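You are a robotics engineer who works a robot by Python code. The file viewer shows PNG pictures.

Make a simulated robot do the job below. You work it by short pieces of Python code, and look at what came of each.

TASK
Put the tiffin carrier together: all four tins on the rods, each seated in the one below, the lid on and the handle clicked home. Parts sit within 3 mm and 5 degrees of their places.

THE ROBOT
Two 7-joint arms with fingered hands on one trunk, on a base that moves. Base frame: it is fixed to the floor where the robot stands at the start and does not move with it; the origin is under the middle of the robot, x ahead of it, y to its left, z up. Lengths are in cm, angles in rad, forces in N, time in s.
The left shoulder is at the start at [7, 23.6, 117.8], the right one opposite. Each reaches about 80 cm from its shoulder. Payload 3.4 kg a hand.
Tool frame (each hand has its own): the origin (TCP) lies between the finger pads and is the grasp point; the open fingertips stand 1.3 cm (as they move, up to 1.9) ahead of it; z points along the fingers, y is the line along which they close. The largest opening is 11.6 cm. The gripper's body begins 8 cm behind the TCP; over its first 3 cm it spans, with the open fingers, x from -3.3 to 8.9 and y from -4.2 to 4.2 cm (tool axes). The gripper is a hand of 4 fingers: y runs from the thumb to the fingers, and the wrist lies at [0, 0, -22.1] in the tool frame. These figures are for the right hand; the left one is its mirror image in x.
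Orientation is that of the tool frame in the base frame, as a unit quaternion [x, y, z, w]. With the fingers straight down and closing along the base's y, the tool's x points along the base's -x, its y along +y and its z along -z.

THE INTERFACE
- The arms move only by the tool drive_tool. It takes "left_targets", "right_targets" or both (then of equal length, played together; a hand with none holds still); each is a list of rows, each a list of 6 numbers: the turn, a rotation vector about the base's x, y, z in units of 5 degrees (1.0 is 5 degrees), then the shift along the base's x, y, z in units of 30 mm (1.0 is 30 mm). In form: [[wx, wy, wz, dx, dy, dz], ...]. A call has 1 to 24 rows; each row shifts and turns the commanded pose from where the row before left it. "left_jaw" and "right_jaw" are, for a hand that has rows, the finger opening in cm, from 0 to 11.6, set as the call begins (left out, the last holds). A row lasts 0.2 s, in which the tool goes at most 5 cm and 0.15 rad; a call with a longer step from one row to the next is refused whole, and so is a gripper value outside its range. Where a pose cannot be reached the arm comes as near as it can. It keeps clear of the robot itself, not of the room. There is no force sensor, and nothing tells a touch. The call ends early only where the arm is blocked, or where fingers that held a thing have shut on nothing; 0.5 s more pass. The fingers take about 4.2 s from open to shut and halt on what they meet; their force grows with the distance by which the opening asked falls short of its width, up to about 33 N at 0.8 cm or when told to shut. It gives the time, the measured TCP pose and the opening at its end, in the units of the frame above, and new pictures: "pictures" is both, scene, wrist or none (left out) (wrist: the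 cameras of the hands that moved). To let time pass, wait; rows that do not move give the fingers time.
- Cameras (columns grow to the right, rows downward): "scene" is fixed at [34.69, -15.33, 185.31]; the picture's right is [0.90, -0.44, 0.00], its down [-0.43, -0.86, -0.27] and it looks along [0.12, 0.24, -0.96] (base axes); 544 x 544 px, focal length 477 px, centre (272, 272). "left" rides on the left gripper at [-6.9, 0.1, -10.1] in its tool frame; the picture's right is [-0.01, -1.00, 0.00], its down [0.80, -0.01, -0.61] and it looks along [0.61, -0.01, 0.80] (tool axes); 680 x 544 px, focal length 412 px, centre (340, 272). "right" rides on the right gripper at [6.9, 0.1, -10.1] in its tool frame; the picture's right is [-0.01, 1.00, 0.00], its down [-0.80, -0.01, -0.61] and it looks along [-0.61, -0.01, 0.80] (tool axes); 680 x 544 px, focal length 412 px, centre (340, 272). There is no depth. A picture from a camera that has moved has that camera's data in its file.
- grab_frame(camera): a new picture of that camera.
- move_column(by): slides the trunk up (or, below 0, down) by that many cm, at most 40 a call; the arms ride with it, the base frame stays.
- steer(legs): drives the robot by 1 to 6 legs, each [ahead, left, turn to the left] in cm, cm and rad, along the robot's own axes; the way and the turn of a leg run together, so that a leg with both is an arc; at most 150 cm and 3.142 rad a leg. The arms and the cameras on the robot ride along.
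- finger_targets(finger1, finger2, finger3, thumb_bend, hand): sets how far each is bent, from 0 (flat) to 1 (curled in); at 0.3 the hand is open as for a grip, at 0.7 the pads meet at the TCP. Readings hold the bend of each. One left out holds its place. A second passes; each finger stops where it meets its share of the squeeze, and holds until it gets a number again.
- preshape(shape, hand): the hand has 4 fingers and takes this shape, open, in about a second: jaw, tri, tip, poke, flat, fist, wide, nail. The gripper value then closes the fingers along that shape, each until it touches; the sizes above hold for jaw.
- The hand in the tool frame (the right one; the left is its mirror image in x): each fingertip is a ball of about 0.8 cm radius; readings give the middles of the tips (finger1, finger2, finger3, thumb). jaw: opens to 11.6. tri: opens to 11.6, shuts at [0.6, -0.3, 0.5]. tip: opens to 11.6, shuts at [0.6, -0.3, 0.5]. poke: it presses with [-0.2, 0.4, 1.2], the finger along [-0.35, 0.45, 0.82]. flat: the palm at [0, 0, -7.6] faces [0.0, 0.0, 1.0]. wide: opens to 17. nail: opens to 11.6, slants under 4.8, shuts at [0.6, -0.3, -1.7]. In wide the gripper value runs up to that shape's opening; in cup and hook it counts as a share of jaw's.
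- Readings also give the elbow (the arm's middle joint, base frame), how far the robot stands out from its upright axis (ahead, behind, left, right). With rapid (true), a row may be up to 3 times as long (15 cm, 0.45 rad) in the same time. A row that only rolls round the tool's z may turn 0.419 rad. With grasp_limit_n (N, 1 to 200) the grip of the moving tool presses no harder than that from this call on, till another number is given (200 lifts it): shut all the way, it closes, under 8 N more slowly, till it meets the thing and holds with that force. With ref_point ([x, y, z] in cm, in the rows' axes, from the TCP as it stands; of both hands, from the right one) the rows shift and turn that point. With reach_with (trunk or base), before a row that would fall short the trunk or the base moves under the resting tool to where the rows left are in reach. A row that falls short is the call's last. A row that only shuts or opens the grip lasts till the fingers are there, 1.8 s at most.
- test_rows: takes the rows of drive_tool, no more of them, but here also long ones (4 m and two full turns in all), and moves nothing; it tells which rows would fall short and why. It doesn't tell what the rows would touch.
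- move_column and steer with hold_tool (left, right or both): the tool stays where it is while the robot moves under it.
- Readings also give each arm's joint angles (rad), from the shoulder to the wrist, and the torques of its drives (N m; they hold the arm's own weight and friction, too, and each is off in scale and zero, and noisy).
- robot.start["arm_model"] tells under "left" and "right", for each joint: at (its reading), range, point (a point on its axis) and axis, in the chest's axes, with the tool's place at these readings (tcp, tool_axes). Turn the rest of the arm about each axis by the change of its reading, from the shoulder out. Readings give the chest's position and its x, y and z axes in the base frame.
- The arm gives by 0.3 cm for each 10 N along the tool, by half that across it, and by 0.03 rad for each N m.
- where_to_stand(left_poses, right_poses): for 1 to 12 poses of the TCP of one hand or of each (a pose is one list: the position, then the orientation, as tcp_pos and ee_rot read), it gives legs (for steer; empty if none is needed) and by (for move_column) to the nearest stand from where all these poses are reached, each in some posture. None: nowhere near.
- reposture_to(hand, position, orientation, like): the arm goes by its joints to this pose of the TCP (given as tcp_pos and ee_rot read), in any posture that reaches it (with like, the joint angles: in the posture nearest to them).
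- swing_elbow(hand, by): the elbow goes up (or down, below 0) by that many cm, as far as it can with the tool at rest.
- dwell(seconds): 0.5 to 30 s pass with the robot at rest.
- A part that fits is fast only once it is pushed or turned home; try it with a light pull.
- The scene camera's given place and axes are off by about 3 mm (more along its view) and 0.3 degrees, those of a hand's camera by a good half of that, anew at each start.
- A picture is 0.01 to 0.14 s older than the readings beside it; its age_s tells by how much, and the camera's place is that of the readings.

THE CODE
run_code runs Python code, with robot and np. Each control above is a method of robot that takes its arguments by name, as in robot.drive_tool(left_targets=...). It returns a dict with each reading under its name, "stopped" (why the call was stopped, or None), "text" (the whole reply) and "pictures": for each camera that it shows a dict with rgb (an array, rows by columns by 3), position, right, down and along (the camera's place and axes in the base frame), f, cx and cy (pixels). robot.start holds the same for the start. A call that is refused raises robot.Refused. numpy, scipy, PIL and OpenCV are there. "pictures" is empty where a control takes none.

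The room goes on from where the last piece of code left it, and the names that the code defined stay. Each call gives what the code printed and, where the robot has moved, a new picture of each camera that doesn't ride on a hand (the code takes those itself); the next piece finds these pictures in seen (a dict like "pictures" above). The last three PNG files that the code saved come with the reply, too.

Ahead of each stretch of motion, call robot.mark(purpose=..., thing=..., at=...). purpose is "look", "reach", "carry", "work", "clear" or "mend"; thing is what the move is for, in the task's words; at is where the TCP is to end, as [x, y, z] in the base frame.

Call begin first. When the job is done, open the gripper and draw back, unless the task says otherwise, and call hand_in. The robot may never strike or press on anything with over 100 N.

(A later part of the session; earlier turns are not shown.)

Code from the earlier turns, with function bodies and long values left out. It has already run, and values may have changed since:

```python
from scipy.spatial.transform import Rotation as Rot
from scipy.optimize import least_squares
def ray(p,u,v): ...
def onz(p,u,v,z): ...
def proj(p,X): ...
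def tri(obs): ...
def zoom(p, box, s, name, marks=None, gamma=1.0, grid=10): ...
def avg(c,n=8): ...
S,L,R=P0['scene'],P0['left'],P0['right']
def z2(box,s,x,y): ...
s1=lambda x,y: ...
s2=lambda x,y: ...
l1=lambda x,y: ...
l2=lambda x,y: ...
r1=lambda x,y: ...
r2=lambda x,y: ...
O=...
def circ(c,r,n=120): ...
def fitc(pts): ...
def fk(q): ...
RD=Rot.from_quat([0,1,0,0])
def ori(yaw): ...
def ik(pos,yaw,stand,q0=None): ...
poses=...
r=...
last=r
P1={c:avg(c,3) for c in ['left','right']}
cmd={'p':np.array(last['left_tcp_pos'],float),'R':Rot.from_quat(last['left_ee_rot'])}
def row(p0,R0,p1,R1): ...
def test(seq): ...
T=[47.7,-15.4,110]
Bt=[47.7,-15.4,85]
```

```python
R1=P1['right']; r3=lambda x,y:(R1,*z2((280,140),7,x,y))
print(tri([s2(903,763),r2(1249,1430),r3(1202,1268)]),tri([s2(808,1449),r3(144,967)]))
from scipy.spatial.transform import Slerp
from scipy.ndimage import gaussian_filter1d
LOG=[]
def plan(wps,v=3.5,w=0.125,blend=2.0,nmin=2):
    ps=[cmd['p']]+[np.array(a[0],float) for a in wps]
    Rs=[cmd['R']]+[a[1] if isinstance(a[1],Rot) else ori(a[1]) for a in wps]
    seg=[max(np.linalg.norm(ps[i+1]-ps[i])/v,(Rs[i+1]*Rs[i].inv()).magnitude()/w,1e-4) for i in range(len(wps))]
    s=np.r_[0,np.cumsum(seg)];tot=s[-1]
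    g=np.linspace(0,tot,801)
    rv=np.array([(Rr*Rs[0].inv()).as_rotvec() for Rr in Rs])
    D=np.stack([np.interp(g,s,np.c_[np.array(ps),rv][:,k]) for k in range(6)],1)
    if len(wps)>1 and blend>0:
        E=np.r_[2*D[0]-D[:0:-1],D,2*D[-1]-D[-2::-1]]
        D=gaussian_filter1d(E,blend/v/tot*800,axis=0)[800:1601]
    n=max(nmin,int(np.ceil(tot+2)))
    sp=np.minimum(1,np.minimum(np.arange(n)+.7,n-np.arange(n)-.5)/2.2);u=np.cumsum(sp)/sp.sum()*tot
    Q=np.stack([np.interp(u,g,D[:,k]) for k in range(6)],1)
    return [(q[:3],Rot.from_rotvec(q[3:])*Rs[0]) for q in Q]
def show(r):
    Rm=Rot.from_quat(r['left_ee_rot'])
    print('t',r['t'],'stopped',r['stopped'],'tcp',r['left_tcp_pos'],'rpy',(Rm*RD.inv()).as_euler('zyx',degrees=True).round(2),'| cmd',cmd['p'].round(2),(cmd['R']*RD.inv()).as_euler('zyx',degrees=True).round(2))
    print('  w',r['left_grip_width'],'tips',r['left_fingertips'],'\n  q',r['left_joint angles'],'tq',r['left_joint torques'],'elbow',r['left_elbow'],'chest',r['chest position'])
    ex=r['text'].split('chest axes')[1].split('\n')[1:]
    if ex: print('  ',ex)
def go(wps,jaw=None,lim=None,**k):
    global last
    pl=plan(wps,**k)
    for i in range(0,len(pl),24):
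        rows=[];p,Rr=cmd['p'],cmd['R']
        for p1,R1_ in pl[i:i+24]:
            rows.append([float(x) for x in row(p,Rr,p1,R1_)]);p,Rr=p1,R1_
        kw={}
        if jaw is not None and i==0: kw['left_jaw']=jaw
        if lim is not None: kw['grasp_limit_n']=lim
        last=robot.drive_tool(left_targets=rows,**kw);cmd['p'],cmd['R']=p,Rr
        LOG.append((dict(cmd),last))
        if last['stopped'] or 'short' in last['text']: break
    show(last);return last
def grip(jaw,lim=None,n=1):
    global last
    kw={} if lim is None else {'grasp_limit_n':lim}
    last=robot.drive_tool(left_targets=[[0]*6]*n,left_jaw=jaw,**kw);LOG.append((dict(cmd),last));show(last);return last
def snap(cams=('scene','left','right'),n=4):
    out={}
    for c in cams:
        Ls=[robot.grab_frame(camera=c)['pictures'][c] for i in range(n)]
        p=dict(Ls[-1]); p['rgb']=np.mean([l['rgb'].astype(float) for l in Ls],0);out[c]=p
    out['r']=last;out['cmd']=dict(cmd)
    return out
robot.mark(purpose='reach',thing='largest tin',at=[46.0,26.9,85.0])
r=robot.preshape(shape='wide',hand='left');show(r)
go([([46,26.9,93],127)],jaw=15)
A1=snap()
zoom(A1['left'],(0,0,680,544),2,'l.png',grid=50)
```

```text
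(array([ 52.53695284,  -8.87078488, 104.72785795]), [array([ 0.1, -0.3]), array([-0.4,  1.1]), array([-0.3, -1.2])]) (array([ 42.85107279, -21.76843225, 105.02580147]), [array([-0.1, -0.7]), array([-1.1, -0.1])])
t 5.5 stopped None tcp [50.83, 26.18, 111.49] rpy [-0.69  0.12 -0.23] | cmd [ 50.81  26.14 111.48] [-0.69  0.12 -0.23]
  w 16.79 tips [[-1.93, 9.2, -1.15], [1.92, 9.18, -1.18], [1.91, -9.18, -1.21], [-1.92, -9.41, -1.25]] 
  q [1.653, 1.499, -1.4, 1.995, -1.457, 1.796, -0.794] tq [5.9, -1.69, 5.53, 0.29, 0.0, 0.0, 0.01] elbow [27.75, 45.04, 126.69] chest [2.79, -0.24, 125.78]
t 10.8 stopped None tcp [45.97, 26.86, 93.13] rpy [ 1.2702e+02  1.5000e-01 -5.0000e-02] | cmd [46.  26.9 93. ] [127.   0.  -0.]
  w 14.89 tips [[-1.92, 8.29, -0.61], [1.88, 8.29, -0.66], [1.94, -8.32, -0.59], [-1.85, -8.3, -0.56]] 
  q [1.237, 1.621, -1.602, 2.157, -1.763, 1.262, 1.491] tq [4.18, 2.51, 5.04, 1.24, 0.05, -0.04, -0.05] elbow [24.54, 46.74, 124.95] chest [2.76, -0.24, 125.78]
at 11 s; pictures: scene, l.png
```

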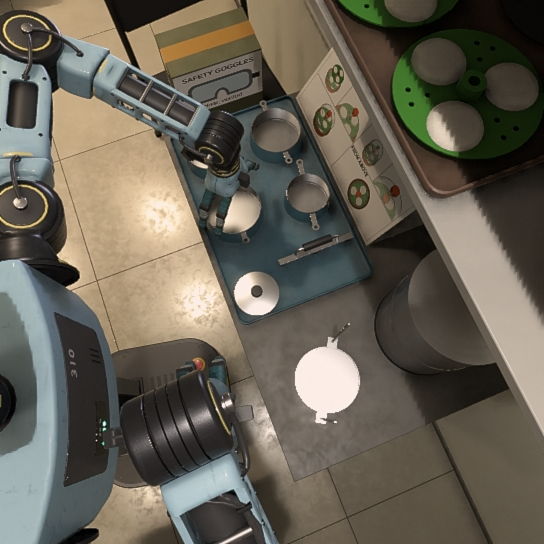

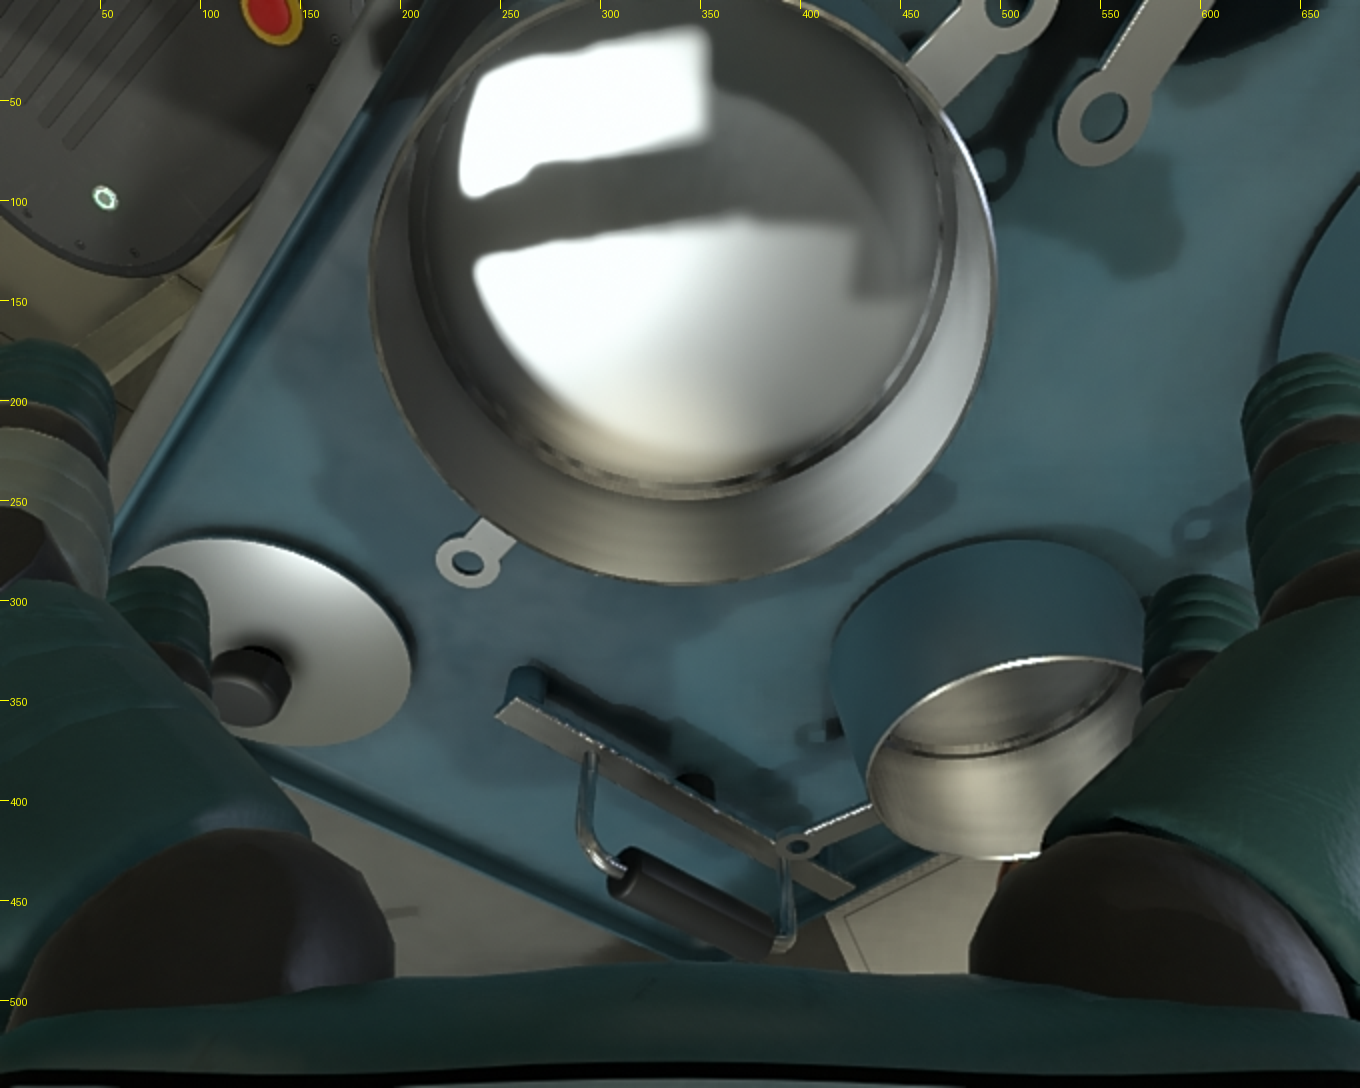

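```python
from scipy.ndimage import map_coordinates, gaussian_filter
LA=A1['left']
print({k:v for k,v in LA.items() if k!='rgb'})
zoom(LA,(430,0,620,110),8,'l.png')
zoom(LA,(200,240,440,490),6,'l2.png')
la=lambda x,y:(LA,x/2,y/2)
for k,o in {'C_near':la(1104,117),'A_near':la(468,562),'A_far':la(1010,3),'D_near':la(798,846),'h_c1':la(517,697),'h_c2':la(496,717),'h_c3':la(855,886),'h_c4':la(836,899)}.items():
    O[k]=O[k]+[o];X,e=tri(O[k]);print(k,X.round(2),e,onz(*o,86.7).round(2))
print(fitc([onz(*la(*q),86.85) for q in [(368,290),(997,290),(680,587),(440,85),(940,105),(470,512),(900,508)]]))
print('box',onz(S,184,118,82.2),onz(S,262,93,82.2),onz(S,184,123,82.2))
zoom(A1['scene'],(150,0,340,240),6,'s.png')
```

```text
{'position': array([ 41.83,  32.33, 103.16]), 'right': array([ 0.7929,  0.6094, -0.0028]), 'down': array([ 0.4865, -0.6301,  0.6053]), 'along': array([ 0.3672, -0.4813, -0.7959]), 'f': 412.0, 'cx': 340.0, 'cy': 272.0, 'age_s': 0.099}
C_near [49.4  34.69 86.98] [array([ 0.6, -0. ]), array([0.1, 1.2]), array([ 0.4, -2. ])] [49.58 34.68 86.7 ]
A_near [45.34 18.74 86.86] [array([ 0.6, -0.2]), array([-0.3,  0.4]), array([-1.9, -1.1])] [45.49 18.61 86.7 ]
A_far [46.66 34.77 87.06] [array([ 0.7, -0.1]), array([0.4, 1. ]), array([-0.2, -3.8])] [46.86 34.76 86.7 ]
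D_near [60.41 14.61 86.98] [array([ 0.7, -0.2]), array([ 0.9, -1.1]), array([-1.,  1.])] [60.71 14.42 86.7 ]
h_c1 [50.08 12.29 84.22] [array([ 1.1, -0.7]), array([0.1, 0.3]), array([ 0.5, -1.4]), array([-1.9,  0.3])] [49.08 15.   86.7 ]
h_c2 [50.03 10.94 84.16] [array([ 0.8, -0.7]), array([ 0.4, -0.1]), array([ 0.2, -1.1]), array([-2., -0.])] [49.03 13.86 86.7 ]
h_c3 [67.54 10.93 84.24] [array([ 0.2, -0.4]), array([-0.2, -1. ]), array([0. , 1.2])] [64.09 13.81 86.7 ]
h_c4 [67.63  9.63 84.14] [array([ 0.3, -0.3]), array([ 0.1, -0.5]), array([-0.6,  0.4])] [64.17 12.74 86.7 ]
(array([46.3 , 26.52]), np.float64(6.53), array([-0.05, -0.05, -0.05,  0.03,  0.01,  0.04,  0.06]))
box [45.79355577 55.98343662 82.2       ] [66.21933142 53.87153367 82.2       ] [45.23068961 54.68943906 82.2       ]
at 11 s; pictures: l.png, l2.png, s.png
```

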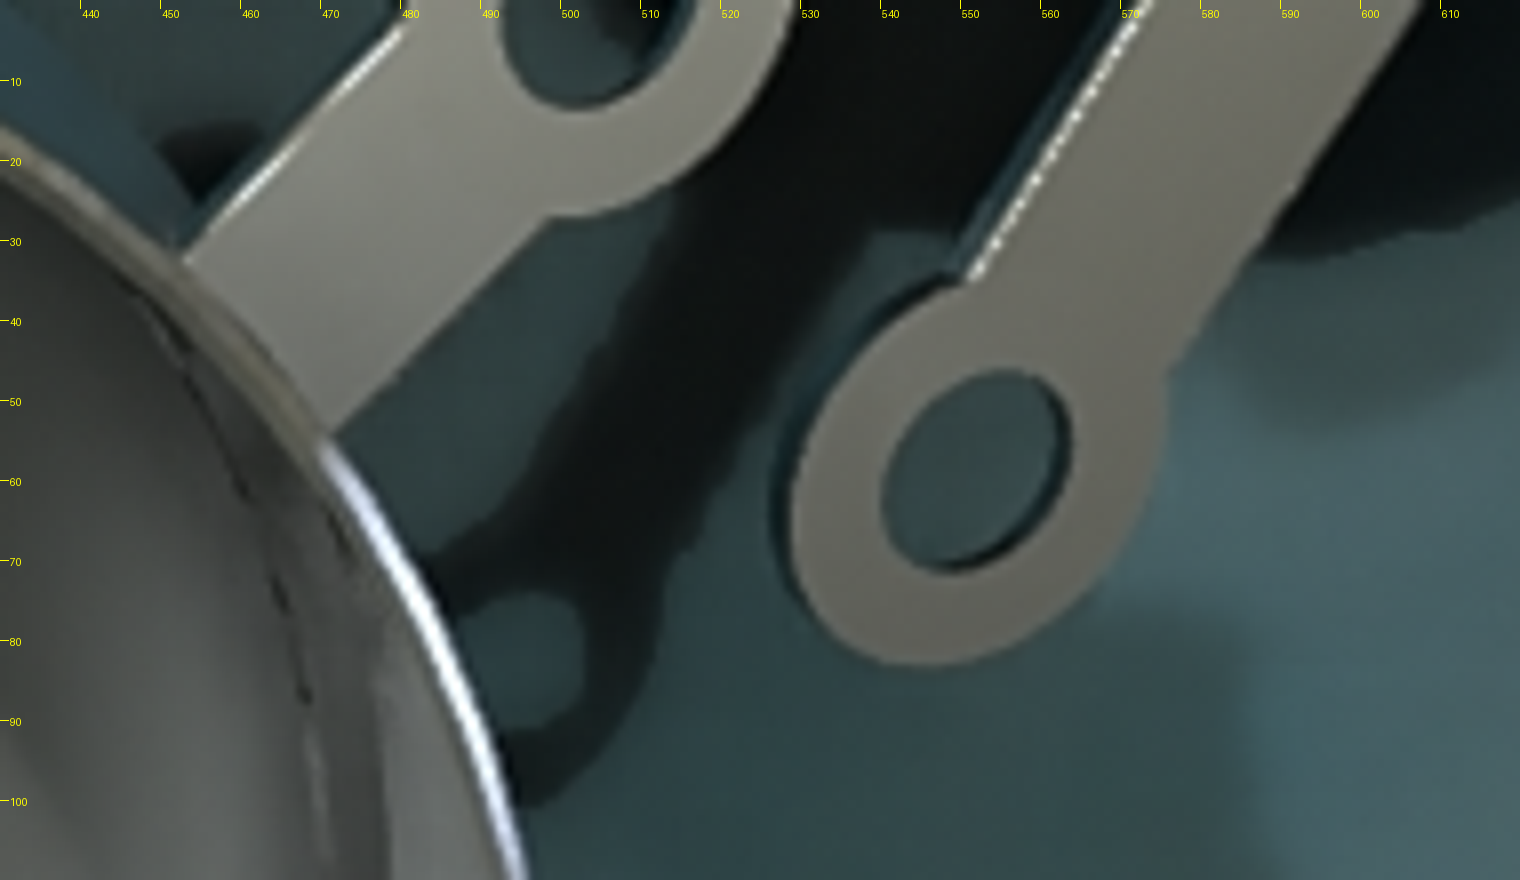

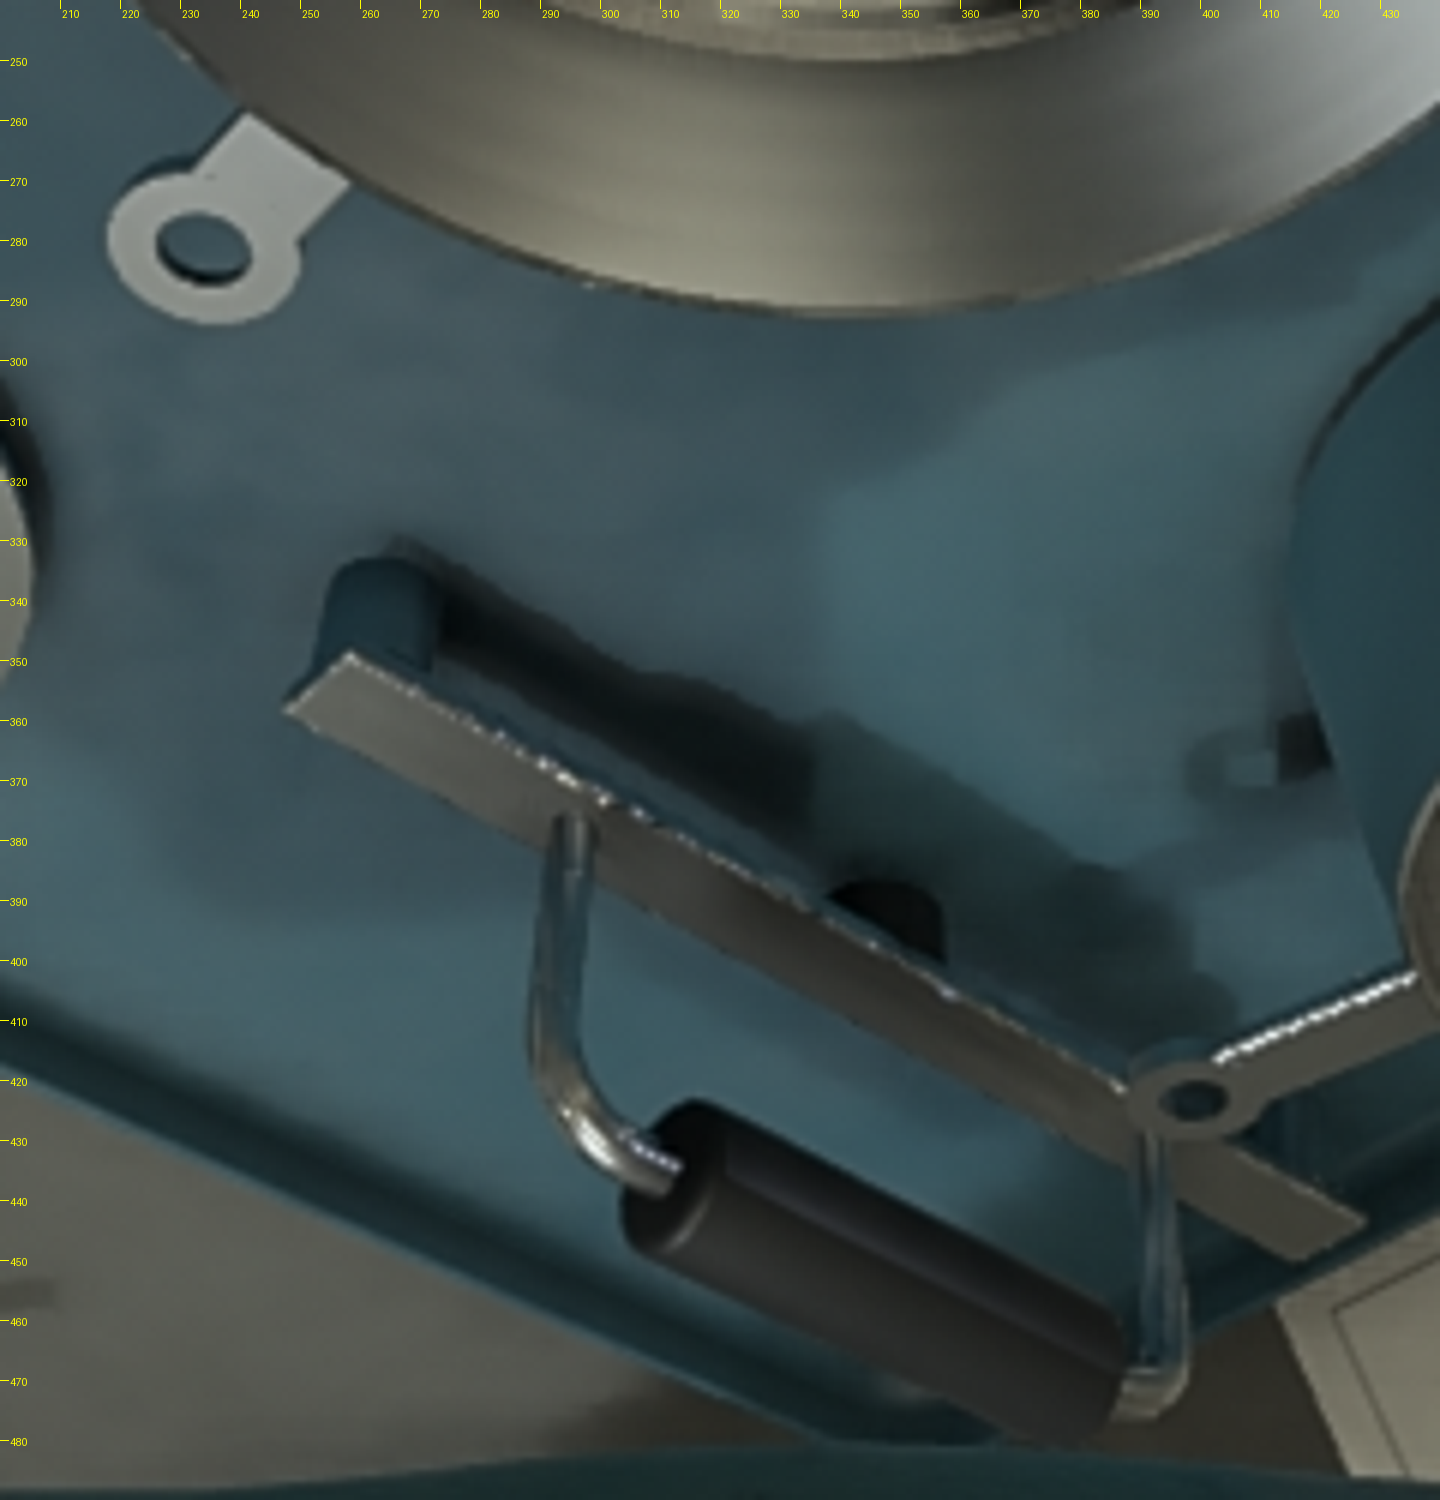

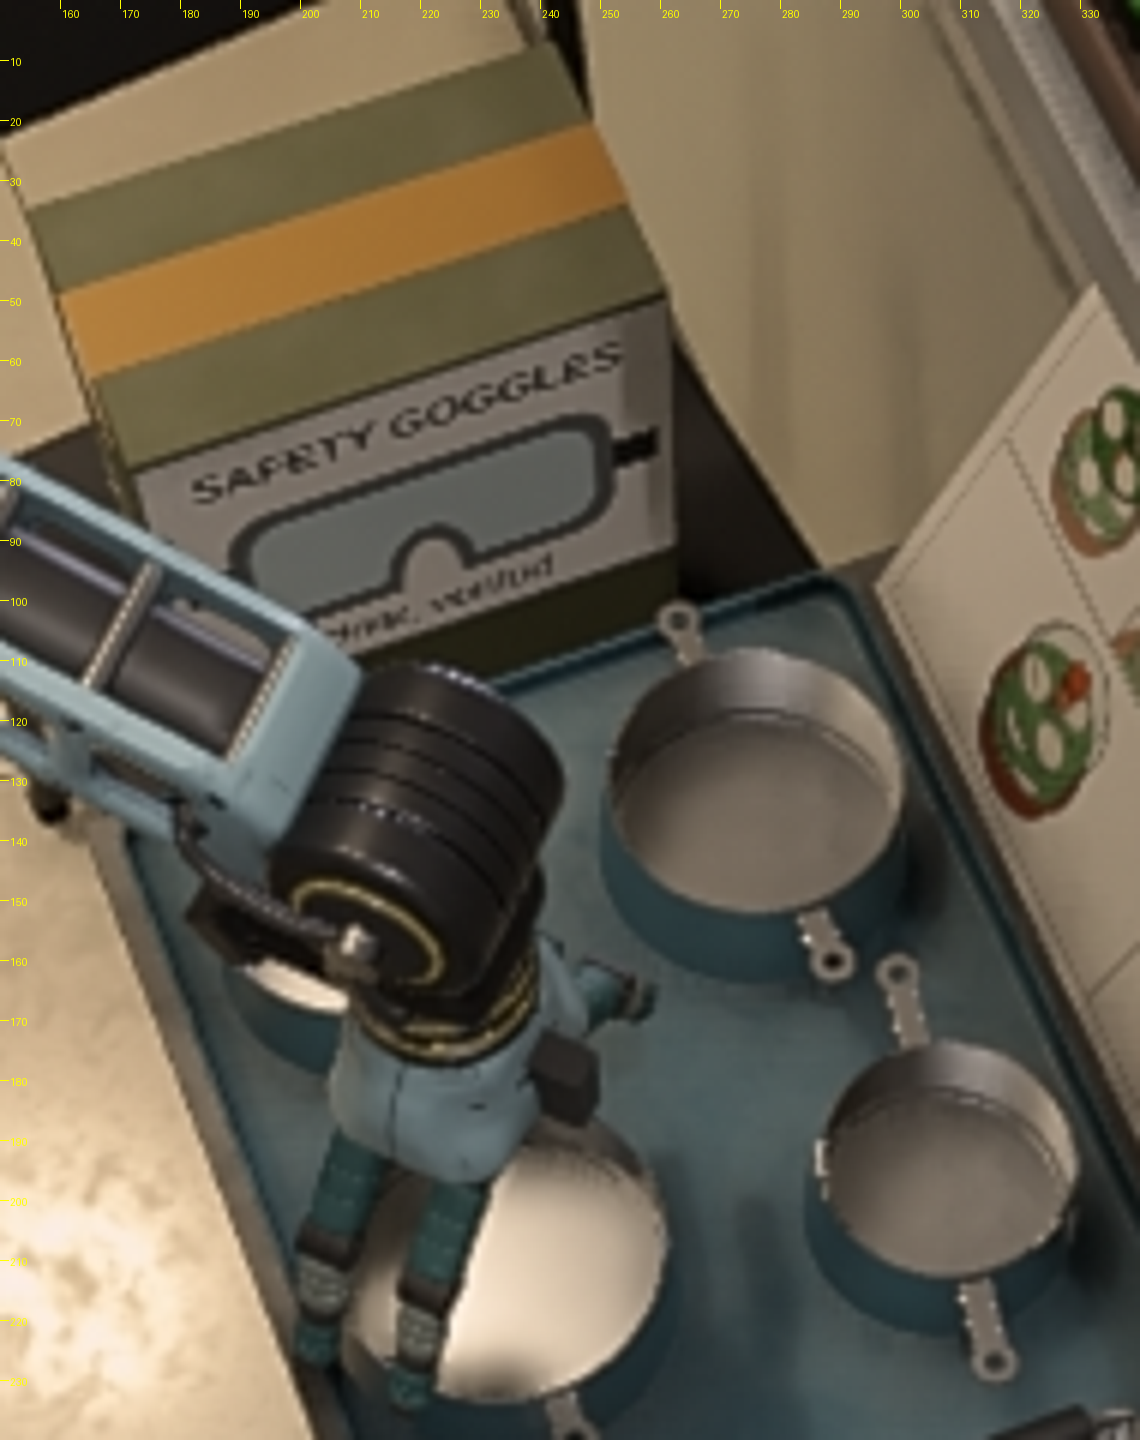

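```python
SA=A1['scene']
S['cam']='scene';SA['cam']='scene';L['cam']='left';LA['cam']='left';R['cam']='right';R1['cam']='right'
la1=lambda x,y:(LA,*z2((430,0),8,x,y)); la2=lambda x,y:(LA,*z2((200,240),6,x,y))
O['C_near'][-1]=la1(977,472);O['A_far'][-1]=la1(598,2);O['A_near'][-1]=la2(204,250);O['D_near'][-1]=la2(1195,1100)
O['h_c1'][-1]=la2(351,652);O['h_c2'][-1]=la2(281,711);O['h_c3'][-1]=la2(1368,1220);O['h_c4'][-1]=la2(1296,1262)
O['knob']=O['knob'][:3]+[(R1,1096/2,241/2)]
O['A_near']=O['A_near'][:3]+[(R1,1305/2,241/2)]
O['rodLtip']=[s2(903,763),r2(1249,1430),r3(1202,1268)];O['rodRtip']=[s2(808,1449),r3(144,967)]
O['rodLfoot']=O['rodLfoot'][:2]+[r3(972,525)];O['rodRfoot']=O['rodRfoot'][:2]+[r3(235,266)]
O['tabR1']=[r2(628,130),r3(213,202),s2(665,1447)];O['tabL1']=[r2(1371,573),r3(1031,486),s2(756,852)]
O['tabR2']=[r2(584,206),r3(179,303),s2(741,1463)]
CAMS=['scene','left','right']
def corr(p,e):
    M=np.stack([p['right'],p['down'],p['along']],1)
    u,_,vt=np.linalg.svd(M);M=u@vt
    M2=M@Rot.from_rotvec(e[3:]).as_matrix()
    q=dict(p);q['position']=p['position']+M@e[:3];q['right'],q['down'],q['along']=M2.T;return q
def BA(extra=None,verbose=True):
    global CE,VE,XB
    names=list(O);views={}
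    for k in names:
        for p,u,v in O[k]:
            if p['cam']!='scene': views[id(p)]=p
    vi={k:i for i,k in enumerate(views)};nv=len(vi)
    x0=np.r_[np.zeros(18+6*nv),np.concatenate([tri(O[k])[0] for k in names]),16.2]
    def un(x): return x[:18].reshape(3,6),x[18:18+6*nv].reshape(nv,6),dict(zip(names,x[18+6*nv:-1].reshape(-1,3))),x[-1]
    def f(x,rep=False):
        ce,ve,X,sp=un(x);res=[ce[0]/np.array([.3,.3,.5,.005,.005,.005]),(ce[1:]/np.array([.17]*3+[.003]*3)).ravel(),(ve/np.array([.05]*3+[.002]*3)).ravel()]
        pc={k:corr(p,ce[CAMS.index(p['cam'])]+ve[vi[k]]) for k,p in views.items()};ps=corr(S,ce[0])
        for k in names:
            es=[]
            for p,u,v in O[k]:
                e=proj(pc.get(id(p),ps),X[k])-[u,v];es.append(e.round(1).tolist());res.append(e/(0.25 if p['cam']=='scene' else 0.4))
            if rep: print(k,X[k].round(2),es)
        for a,b in [('A_far','A_near'),('C_far','C_near'),('rodLtip','rodRtip')]:
            res.append([(np.linalg.norm(X[a]-X[b])-sp)/.02,(X[a][2]-X[b][2])/.02])
        res.append((X['rodLtip']-X['rodLfoot'])[:2]/.04);res.append((X['rodRtip']-X['rodRfoot'])[:2]/.04)
        res.append([(X['h_c1'][2]-X[k][2])/.03 for k in ['h_c2','h_c3','h_c4']])
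        if extra: res.append(extra(X,sp))
        return np.concatenate(res)
    s=least_squares(f,x0,loss='soft_l1',f_scale=2,x_scale='jac');ce,ve,XB,sp=un(s.x)
    CE=dict(zip(CAMS,ce));VE={k:ve[i] for k,i in vi.items()}
    if verbose: f(s.x,True)
    print('cost',s.cost,'spacing',sp);print(np.c_[ce[:,:3],np.degrees(ce[:,3:])].round(2));print(np.c_[ve[:,:3],np.degrees(ve[:,3:])].round(2))
BA()
def cc(p,cam): return corr(p,CE[cam]+VE.get(id(p),0))
LAc=cc(LA,'left');Sc=cc(S,'scene')
zA=XB['A_near'][2]
for dz in (0,.15,.3): print(fitc([onz(LAc,q[0]/2,q[1]/2,zA+dz) for q in [(368,290),(997,290),(680,586.5),(440,85),(940,105),(470,512),(900,508)]]))
print('hole',fitc([onz(LAc,*la1(*q)[1:],zA) for q in [(880,500),(1005,368),(1075,445),(950,575)]]),'ear',fitc([onz(LAc,*la1(*q)[1:],zA) for q in [(790,530),(925,668),(1168,420),(900,310)]]))
print('B',onz(Sc,*z2((150,0),6,679,621),zA),onz(Sc,*z2((150,0),6,832,961),zA))
```

```text
C_far [45.23 50.38 86.77] [[-0.1, -0.0], [-0.0, -0.1]]
C_near [49.54 34.75 86.77] [[-0.0, 0.1], [-0.2, -0.0], [-0.0, 0.1]]
A_far [46.76 34.85 86.81] [[-0.1, 0.0], [0.2, 0.1], [0.1, 0.0]]
A_near [45.45 18.69 86.81] [[-0.0, 0.1], [0.1, 0.0], [0.1, -0.1], [0.1, 0.1]]
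D_near [60.6  14.58 86.84] [[0.4, 0.0], [0.6, -0.0], [-0.2, -0.1]]
knob [42.71  7.74 85.27] [[-0.2, -0.3], [-0.1, 0.1], [-0.3, 0.1], [-0.2, 0.1]]
h_c1 [50.2  12.23 84.09] [[0.5, -0.3], [-0.1, -0.2], [0.2, -0.4], [-0.4, 0.0]]
h_c2 [50.1  10.88 84.08] [[-0.0, -0.2], [0.2, 0.1], [0.0, -0.1], [0.0, 0.0]]
h_c3 [67.75 10.9  84.09] [[-0.2, -0.1], [-0.4, -0.1], [0.1, 0.1]]
h_c4 [67.71  9.51 84.1 ] [[-0.3, 0.4], [-0.3, 0.3], [0.4, -0.1]]
rodLfoot [52.81 -8.93 82.07] [[0.2, 0.1], [0.2, 0.3], [0.2, -0.6]]
rodRfoot [ 43.14 -21.91  81.97] [[0.1, 0.0], [0.1, -0.2], [-0.1, 0.3]]
rodLtip [ 52.82  -8.92 104.34] [[-0.0, 0.1], [0.0, 0.3], [-0.0, -0.2]]
rodRtip [ 43.15 -21.93 104.34] [[-0.0, -0.1], [0.0, -0.1]]
tabR1 [ 41.67 -21.85  82.2 ] [[0.2, -0.1], [-0.1, 0.3], [-0.1, 0.1]]
tabL1 [52.37 -7.59 82.16] [[-0.1, -0.4], [0.5, 0.4], [0.0, 0.1]]
tabR2 [ 43.52 -23.25  81.84] [[0.0, 0.3], [-0.2, -0.4], [0.0, -0.1]]
cost 19.868576164965795 spacing 16.21674465737584
[[ 0.09 -0.04  0.11  0.01  0.1  -0.08]
 [-0.   -0.01 -0.11  0.05  0.02 -0.02]
 [-0.04 -0.09  0.02  0.03 -0.05 -0.03]]
[[ 0.   -0.   -0.01  0.02 -0.01  0.02]
 [-0.    0.   -0.    0.    0.02 -0.03]
 [-0.01 -0.02  0.01  0.04 -0.04  0.02]
 [ 0.01  0.01 -0.   -0.03  0.02 -0.03]]
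(array([46.27, 26.56]), np.float64(6.57), array([-0.04, -0.04, -0.06,  0.03,  0.01,  0.05,  0.06]))
(array([46.23, 26.61]), np.float64(6.51), array([-0.04, -0.04, -0.06,  0.03,  0.01,  0.05,  0.06]))
(array([46.19, 26.66]), np.float64(6.45), array([-0.04, -0.04, -0.06,  0.03,  0.01,  0.05,  0.06]))
hole (array([49.53, 34.75]), np.float64(0.42), array([-0.,  0., -0.,  0.])) ear (array([49.52, 34.75]), np.float64(0.82), array([-0.01,  0.01, -0.01,  0.01]))
B [63.99832216 47.96358192 86.8127516 ] [62.64833111 31.8707636  86.8127516 ]
at 11 s; pictures: none, as the robot has not moved
```

```python
robot.mark(purpose='reach',thing='largest tin',at=[46.15,26.75,86.0])
go([([46.15,26.75,89],129.8),([46.15,26.75,85.9],129.8)],jaw=14.2,v=2.5,blend=1)
A2=snap(('left',))
grip(9,lim=15,n=2)
A3=snap()
zoom(A2['left'],(0,0,680,544),2,'l.png',grid=50)
zoom(A3['left'],(0,0,680,544),2,'l2.png',grid=50)
```

```text
t 12.3 stopped None tcp [46.01, 26.78, 86.08] rpy [129.59   0.16   0.2 ] | cmd [46.15 26.75 85.9 ] [129.8   0.   -0. ]
  w 14.1 tips [[-1.9, 7.91, -0.32], [1.94, 7.83, -0.35], [1.98, -7.85, -0.32], [-1.94, -7.91, -0.27]] 
  q [1.11, 1.504, -1.684, 2.037, -1.883, 1.082, 1.583] tq [4.35, 3.49, 4.39, 1.83, -0.05, 0.03, 0.01] elbow [27.0, 45.27, 123.4] chest [2.77, -0.24, 125.78]
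t 13.4 stopped None tcp [45.86, 26.78, 86.26] rpy [1.2959e+02 1.0000e-02 2.6000e-01] | cmd [46.15 26.75 85.9 ] [129.8   0.   -0. ]
  w 12.99 tips [[-1.86, 7.16, 0.1], [1.95, 7.33, 0.09], [1.9, -7.11, 0.2], [-1.98, -7.21, 0.11]] 
  q [1.112, 1.508, -1.682, 2.04, -1.885, 1.084, 1.583] tq [3.68, 3.03, 3.64, 2.01, 0.17, 0.0, 0.0] elbow [26.94, 45.49, 123.65] chest [2.74, -0.25, 125.78]
at 13 s; pictures: scene, l.png, l2.png
```

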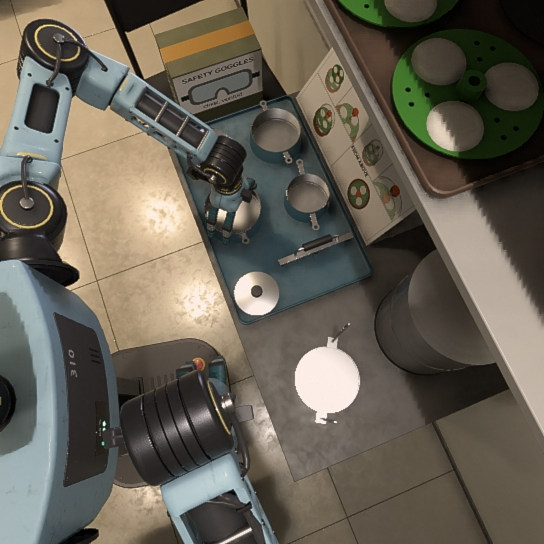

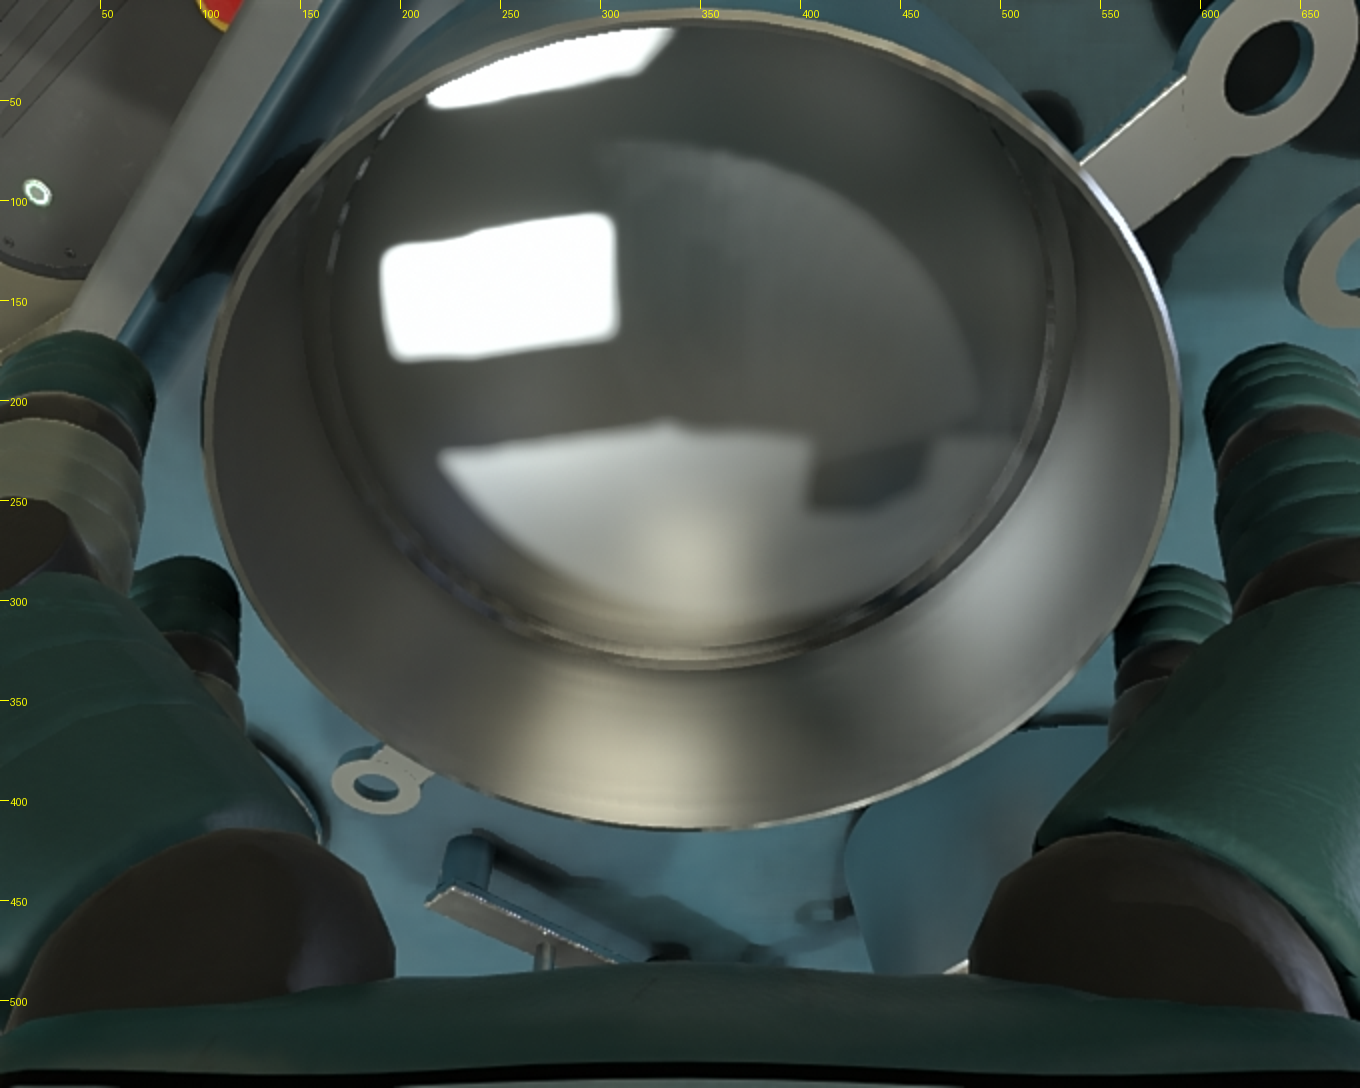

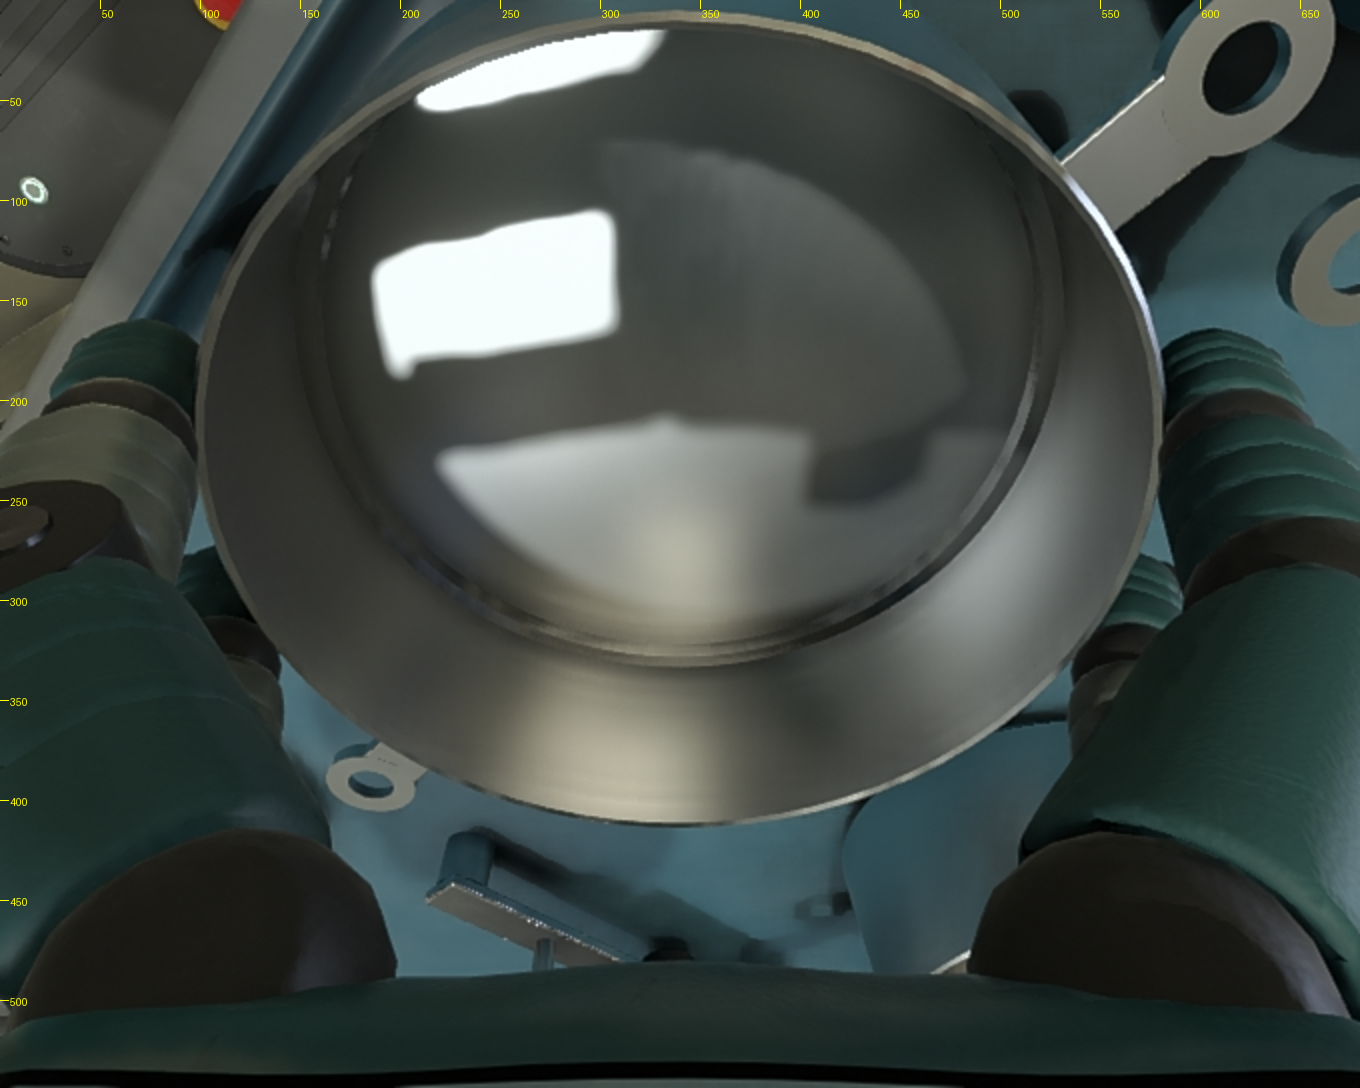

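```python
HS=8.11
def tinpts(x,g):
    # x: centre of ear plane (3), rotvec tilt(2), yaw ; g: rim radius, rim above ear
    Rm=Rot.from_rotvec([x[3],x[4],0])*Rot.from_euler('z',x[5])
    parts={'rim':circ([0,0,g[1]],g[0],160),'h0':circ([HS,0,0],.42,36),'h1':circ([-HS,0,0],.42,28),'e0':circ([HS,0,0],.82,48),'e1':circ([-HS,0,0],.82,36)}
    return {k:Rm.apply(v)+x[:3] for k,v in parts.items()}
def holes(x):
    Rm=Rot.from_rotvec([x[3],x[4],0])*Rot.from_euler('z',x[5]);return Rm.apply([[HS,0,0],[-HS,0,0]])+x[:3]
def edges(img,uv,nr,win):
    ts=np.arange(-win-1,win+1.01,.25)
    pts=uv[:,None,:]+ts[None,:,None]*nr[:,None,:]-0.5
    v=np.stack([map_coordinates(img[...,c],[pts[...,1],pts[...,0]],order=1,mode='nearest') for c in range(3)],-1)
    gm=np.linalg.norm(gaussian_filter1d(v,2,axis=1,order=1),axis=2)*4
    w=gm*np.exp(-.5*(ts/win)**2)[None];w[:,:4]=0;w[:,-4:]=0
    pk=np.zeros_like(w,bool);pk[:,1:-1]=(gm[:,1:-1]>=gm[:,:-2])&(gm[:,1:-1]>=gm[:,2:])
    w=w*pk;i=w.argmax(1);return ts[i],w[np.arange(len(i)),i]
def fittin(p,x0,g0,freeg=False,use=('rim','h0','h1','e0','e1'),wins=(6,4,2.5,1.5,1.5),tiltsig=0.1,mask=None,thr=2.5):
    x=np.r_[x0,g0];H,W=p['rgb'].shape[:2]
    for win in wins:
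        obs={}
        for k,X in tinpts(x[:6],x[6:]).items():
            if k not in use: continue
            uv=proj(p,X);tg=np.roll(uv,-1,0)-np.roll(uv,1,0);tg/=np.linalg.norm(tg,axis=1)[:,None];nr=np.c_[tg[:,1],-tg[:,0]]
            t,gm=edges(p['rgb'],uv,nr,win)
            ok=(gm>thr)&(uv[:,0]>3)&(uv[:,0]<W-3)&(uv[:,1]>3)&(uv[:,1]<H-3)
            a=np.linspace(0,2*np.pi,len(X),endpoint=False)
            if k=='e0': ok&=np.cos(a)>-.65
            if k=='e1': ok&=np.cos(a)<.65
            if mask is not None: ok&=mask(k,uv)
            obs[k]=(ok,(uv+t[:,None]*nr)[ok],nr[ok])
        def f(y):
            Pp=tinpts(y[:6],y[6:])
            return np.concatenate([((proj(p,Pp[k][ok])-q)*nr).sum(1)/.4 for k,(ok,q,nr) in obs.items()]+[(y[6:]-g0)/(1 if freeg else 1e-4),y[3:5]/tiltsig])
        def rho(z):
            out=np.stack([np.log1p(z),1/(1+z),-1/(1+z)**2]);out[0,-4:]=z[-4:];out[1,-4:]=1;out[2,-4:]=0;return out
        s=least_squares(f,x,loss=rho,f_scale=max(1,win/1.5),x_scale='jac');x=s.x
    print('tin c',x[:3].round(2),'tilt',np.degrees(x[3:5]).round(2),'yaw',np.degrees(x[5]).round(2),'g',x[6:].round(3),'medres',round(np.median(abs(s.fun[:-4]))*.4,2),{k:int(v[0].sum()) for k,v in obs.items()})
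    return x[:6],x[6:]
def marks(p,x,g): return np.concatenate([proj(p,v) for v in tinpts(x,g).values()])
def inittin(p,h0,h1,z0):
    s=least_squares(lambda z:np.linalg.norm(onz(p,*h0,z[0])-onz(p,*h1,z[0]))-2*HS,[z0]);a,b=onz(p,*h0,s.x[0]),onz(p,*h1,s.x[0])
    return np.r_[(a+b)/2,0,0,np.arctan2(*(a-b)[1::-1])]
p2=cc(A2['left'],'left');x=inittin(p2,(1269/2,67/2),(376/2,787/2),87);print(x)
xA2,gA=fittin(p2,x,[6.36,.35],freeg=True,tiltsig=.002)
fittin(p2,xA2,gA,freeg=True)
fittin(LAc,xA2,gA,freeg=True,tiltsig=.002)
p3=cc(A3['left'],'left');xA3,_=fittin(p3,inittin(p3,(1246/2,68/2),(370/2,784/2),87),gA)
zoom(p3,(0,0,680,544),2,'l.png',marks=marks(p3,xA3,gA),grid=50)
for s_ in (A1,A2,A3):
    Rm=Rot.from_quat(s_['r']['left_ee_rot']);print(Rm.inv().apply(s_['left']['position']-s_['r']['left_tcp_pos']).round(3),Rm.inv().apply(s_['left']['along']).round(4))
```

```text
[46.0746455  26.86921553 86.97408049  0.          0.          1.49212656]
tin c [46.1  26.86 86.96] tilt [-0.15 -0.21] yaw 85.46 g [6.307 0.55 ] medres 0.24 {'rim': 158, 'h0': 36, 'h1': 28, 'e0': 17, 'e1': 27}
tin c [46.1  26.86 86.96] tilt [-0.16 -0.24] yaw 85.45 g [6.306 0.549] medres 0.24 {'rim': 158, 'h0': 36, 'h1': 28, 'e0': 17, 'e1': 27}
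tin c [46.09 26.79 86.85] tilt [0.03 0.31] yaw 85.47 g [6.312 0.391] medres 0.25 {'rim': 140, 'h0': 15, 'h1': 28, 'e0': 10, 'e1': 27}
tin c [46.08 26.72 86.95] tilt [-0.05 -0.16] yaw 85.52 g [6.307 0.55 ] medres 0.25 {'rim': 155, 'h0': 36, 'h1': 28, 'e0': 22, 'e1': 27}
[ -6.869   0.038 -10.024] [ 0.6061 -0.0055  0.7953]
[ -6.912   0.096 -10.149] [ 0.6074 -0.0063  0.7943]
[ -6.745  -0.074 -10.056] [ 0.6073 -0.0057  0.7945]
at 13 s; pictures: l.png
```

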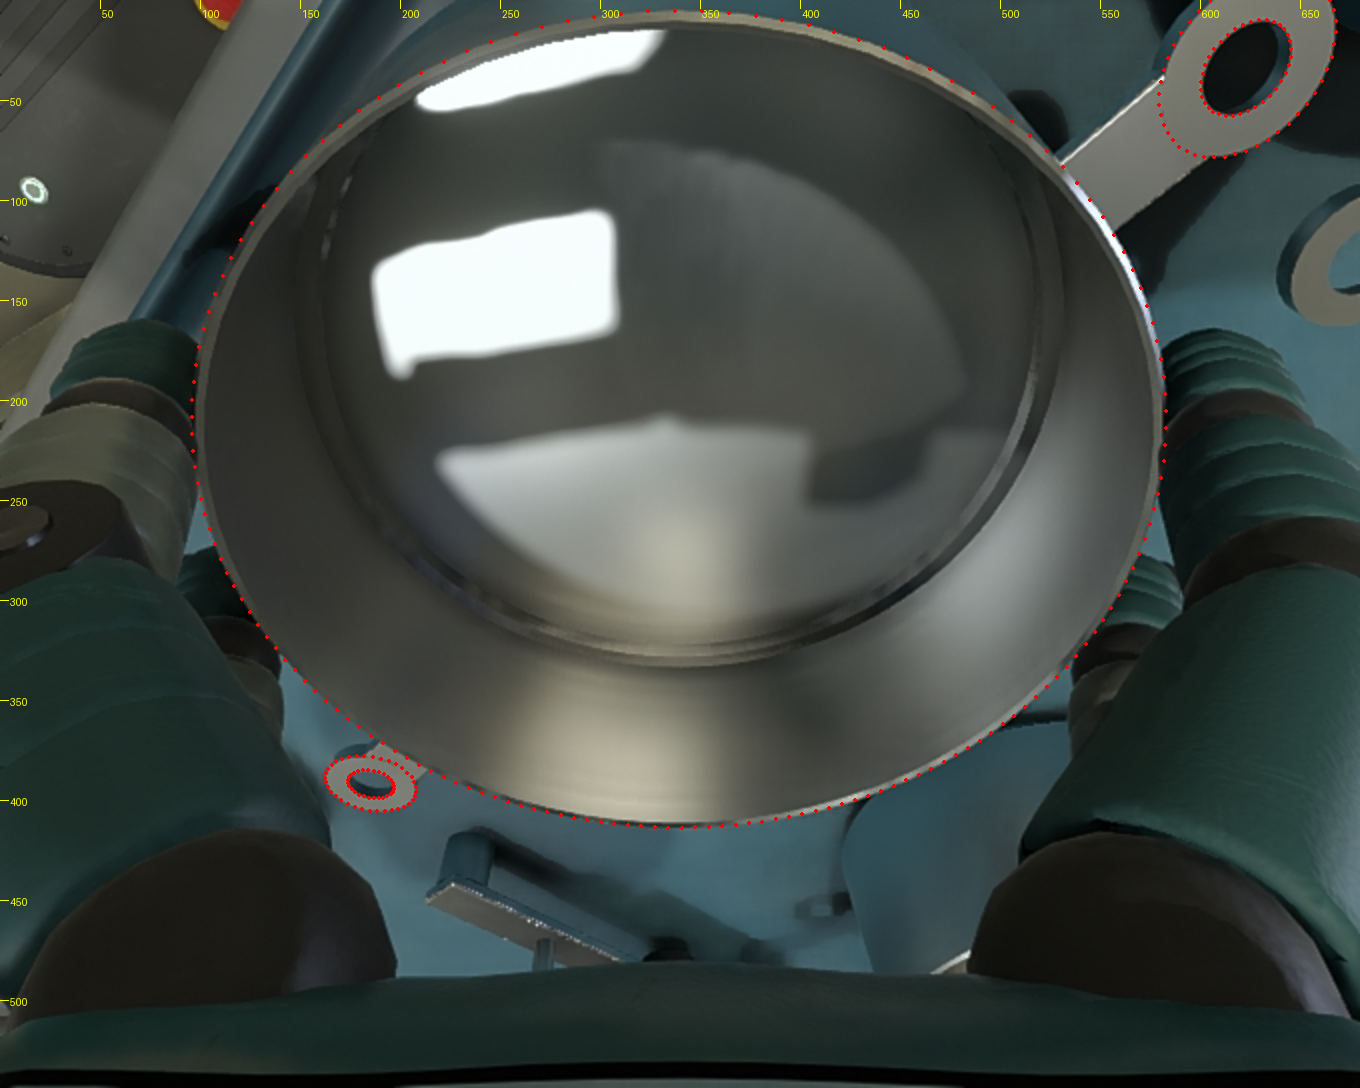

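```python
def camM(p): return np.stack([p['right'],p['down'],p['along']],1)
def carry_x(x,pa,pb):
    # pose of a thing that rides with the camera from view pa to view pb
    D=camM(pb)@camM(pa).T
    Rm=Rot.from_matrix(D)*Rot.from_rotvec([x[3],x[4],0])*Rot.from_euler('z',x[5])
    n=Rm.apply([0,0,1]);tv=np.cross([0,0,1],n);e=(Rot.from_rotvec(tv).inv()*Rm).as_rotvec()[2]
    return np.r_[pb['position']+D@(x[:3]-pa['position']),tv[:2],e]
robot.mark(purpose='carry',thing='largest tin',at=[48.0,-15.4,86.2])
go([([46.15,26.6,91],129.8)],v=2.5)
A4=snap(('left',));p4=cc(A4['left'],'left');x=carry_x(xA3,p3,p4);print(x[:3].round(2),np.degrees(x[3:]).round(2))
xA4,_=fittin(p4,x,gA)
zoom(p4,(0,0,680,544),2,'l.png',marks=marks(p4,xA4,gA),grid=50)
```

```text
t 14.9 stopped stopped in row 5 (left hand): the held thing left the tool; the commanded pose is now the measured one tcp [45.98, 26.58, 91.07] rpy [1.2959e+02 5.0000e-02 1.5000e-01] | cmd [46.15 26.6  91.  ] [129.8   0.   -0. ]
  w 10.01 tips [[-1.92, 5.57, 0.59], [1.91, 5.42, 0.67], [1.89, -5.36, 0.62], [-1.84, -5.58, 0.54]] 
  q [1.168, 1.585, -1.599, 2.131, -1.808, 1.208, 1.56] tq [4.8, 2.22, 5.16, 1.43, 0.05, 0.12, 0.0] elbow [25.57, 46.28, 125.0] chest [2.77, -0.24, 125.78]
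   ['stopped in row 5 (left hand): the held thing left the tool; the commanded pose is now the measured one']
[46.04 26.69 91.77] [-2.000e-01 -4.000e-02  8.548e+01]
tin c [46.07 26.76 91.76] tilt [-0.91  0.13] yaw 85.5 g [6.307 0.55 ] medres 0.65 {'rim': 68, 'h0': 18, 'h1': 0, 'e0': 8, 'e1': 9}
at 15 s; pictures: scene, l.png
```

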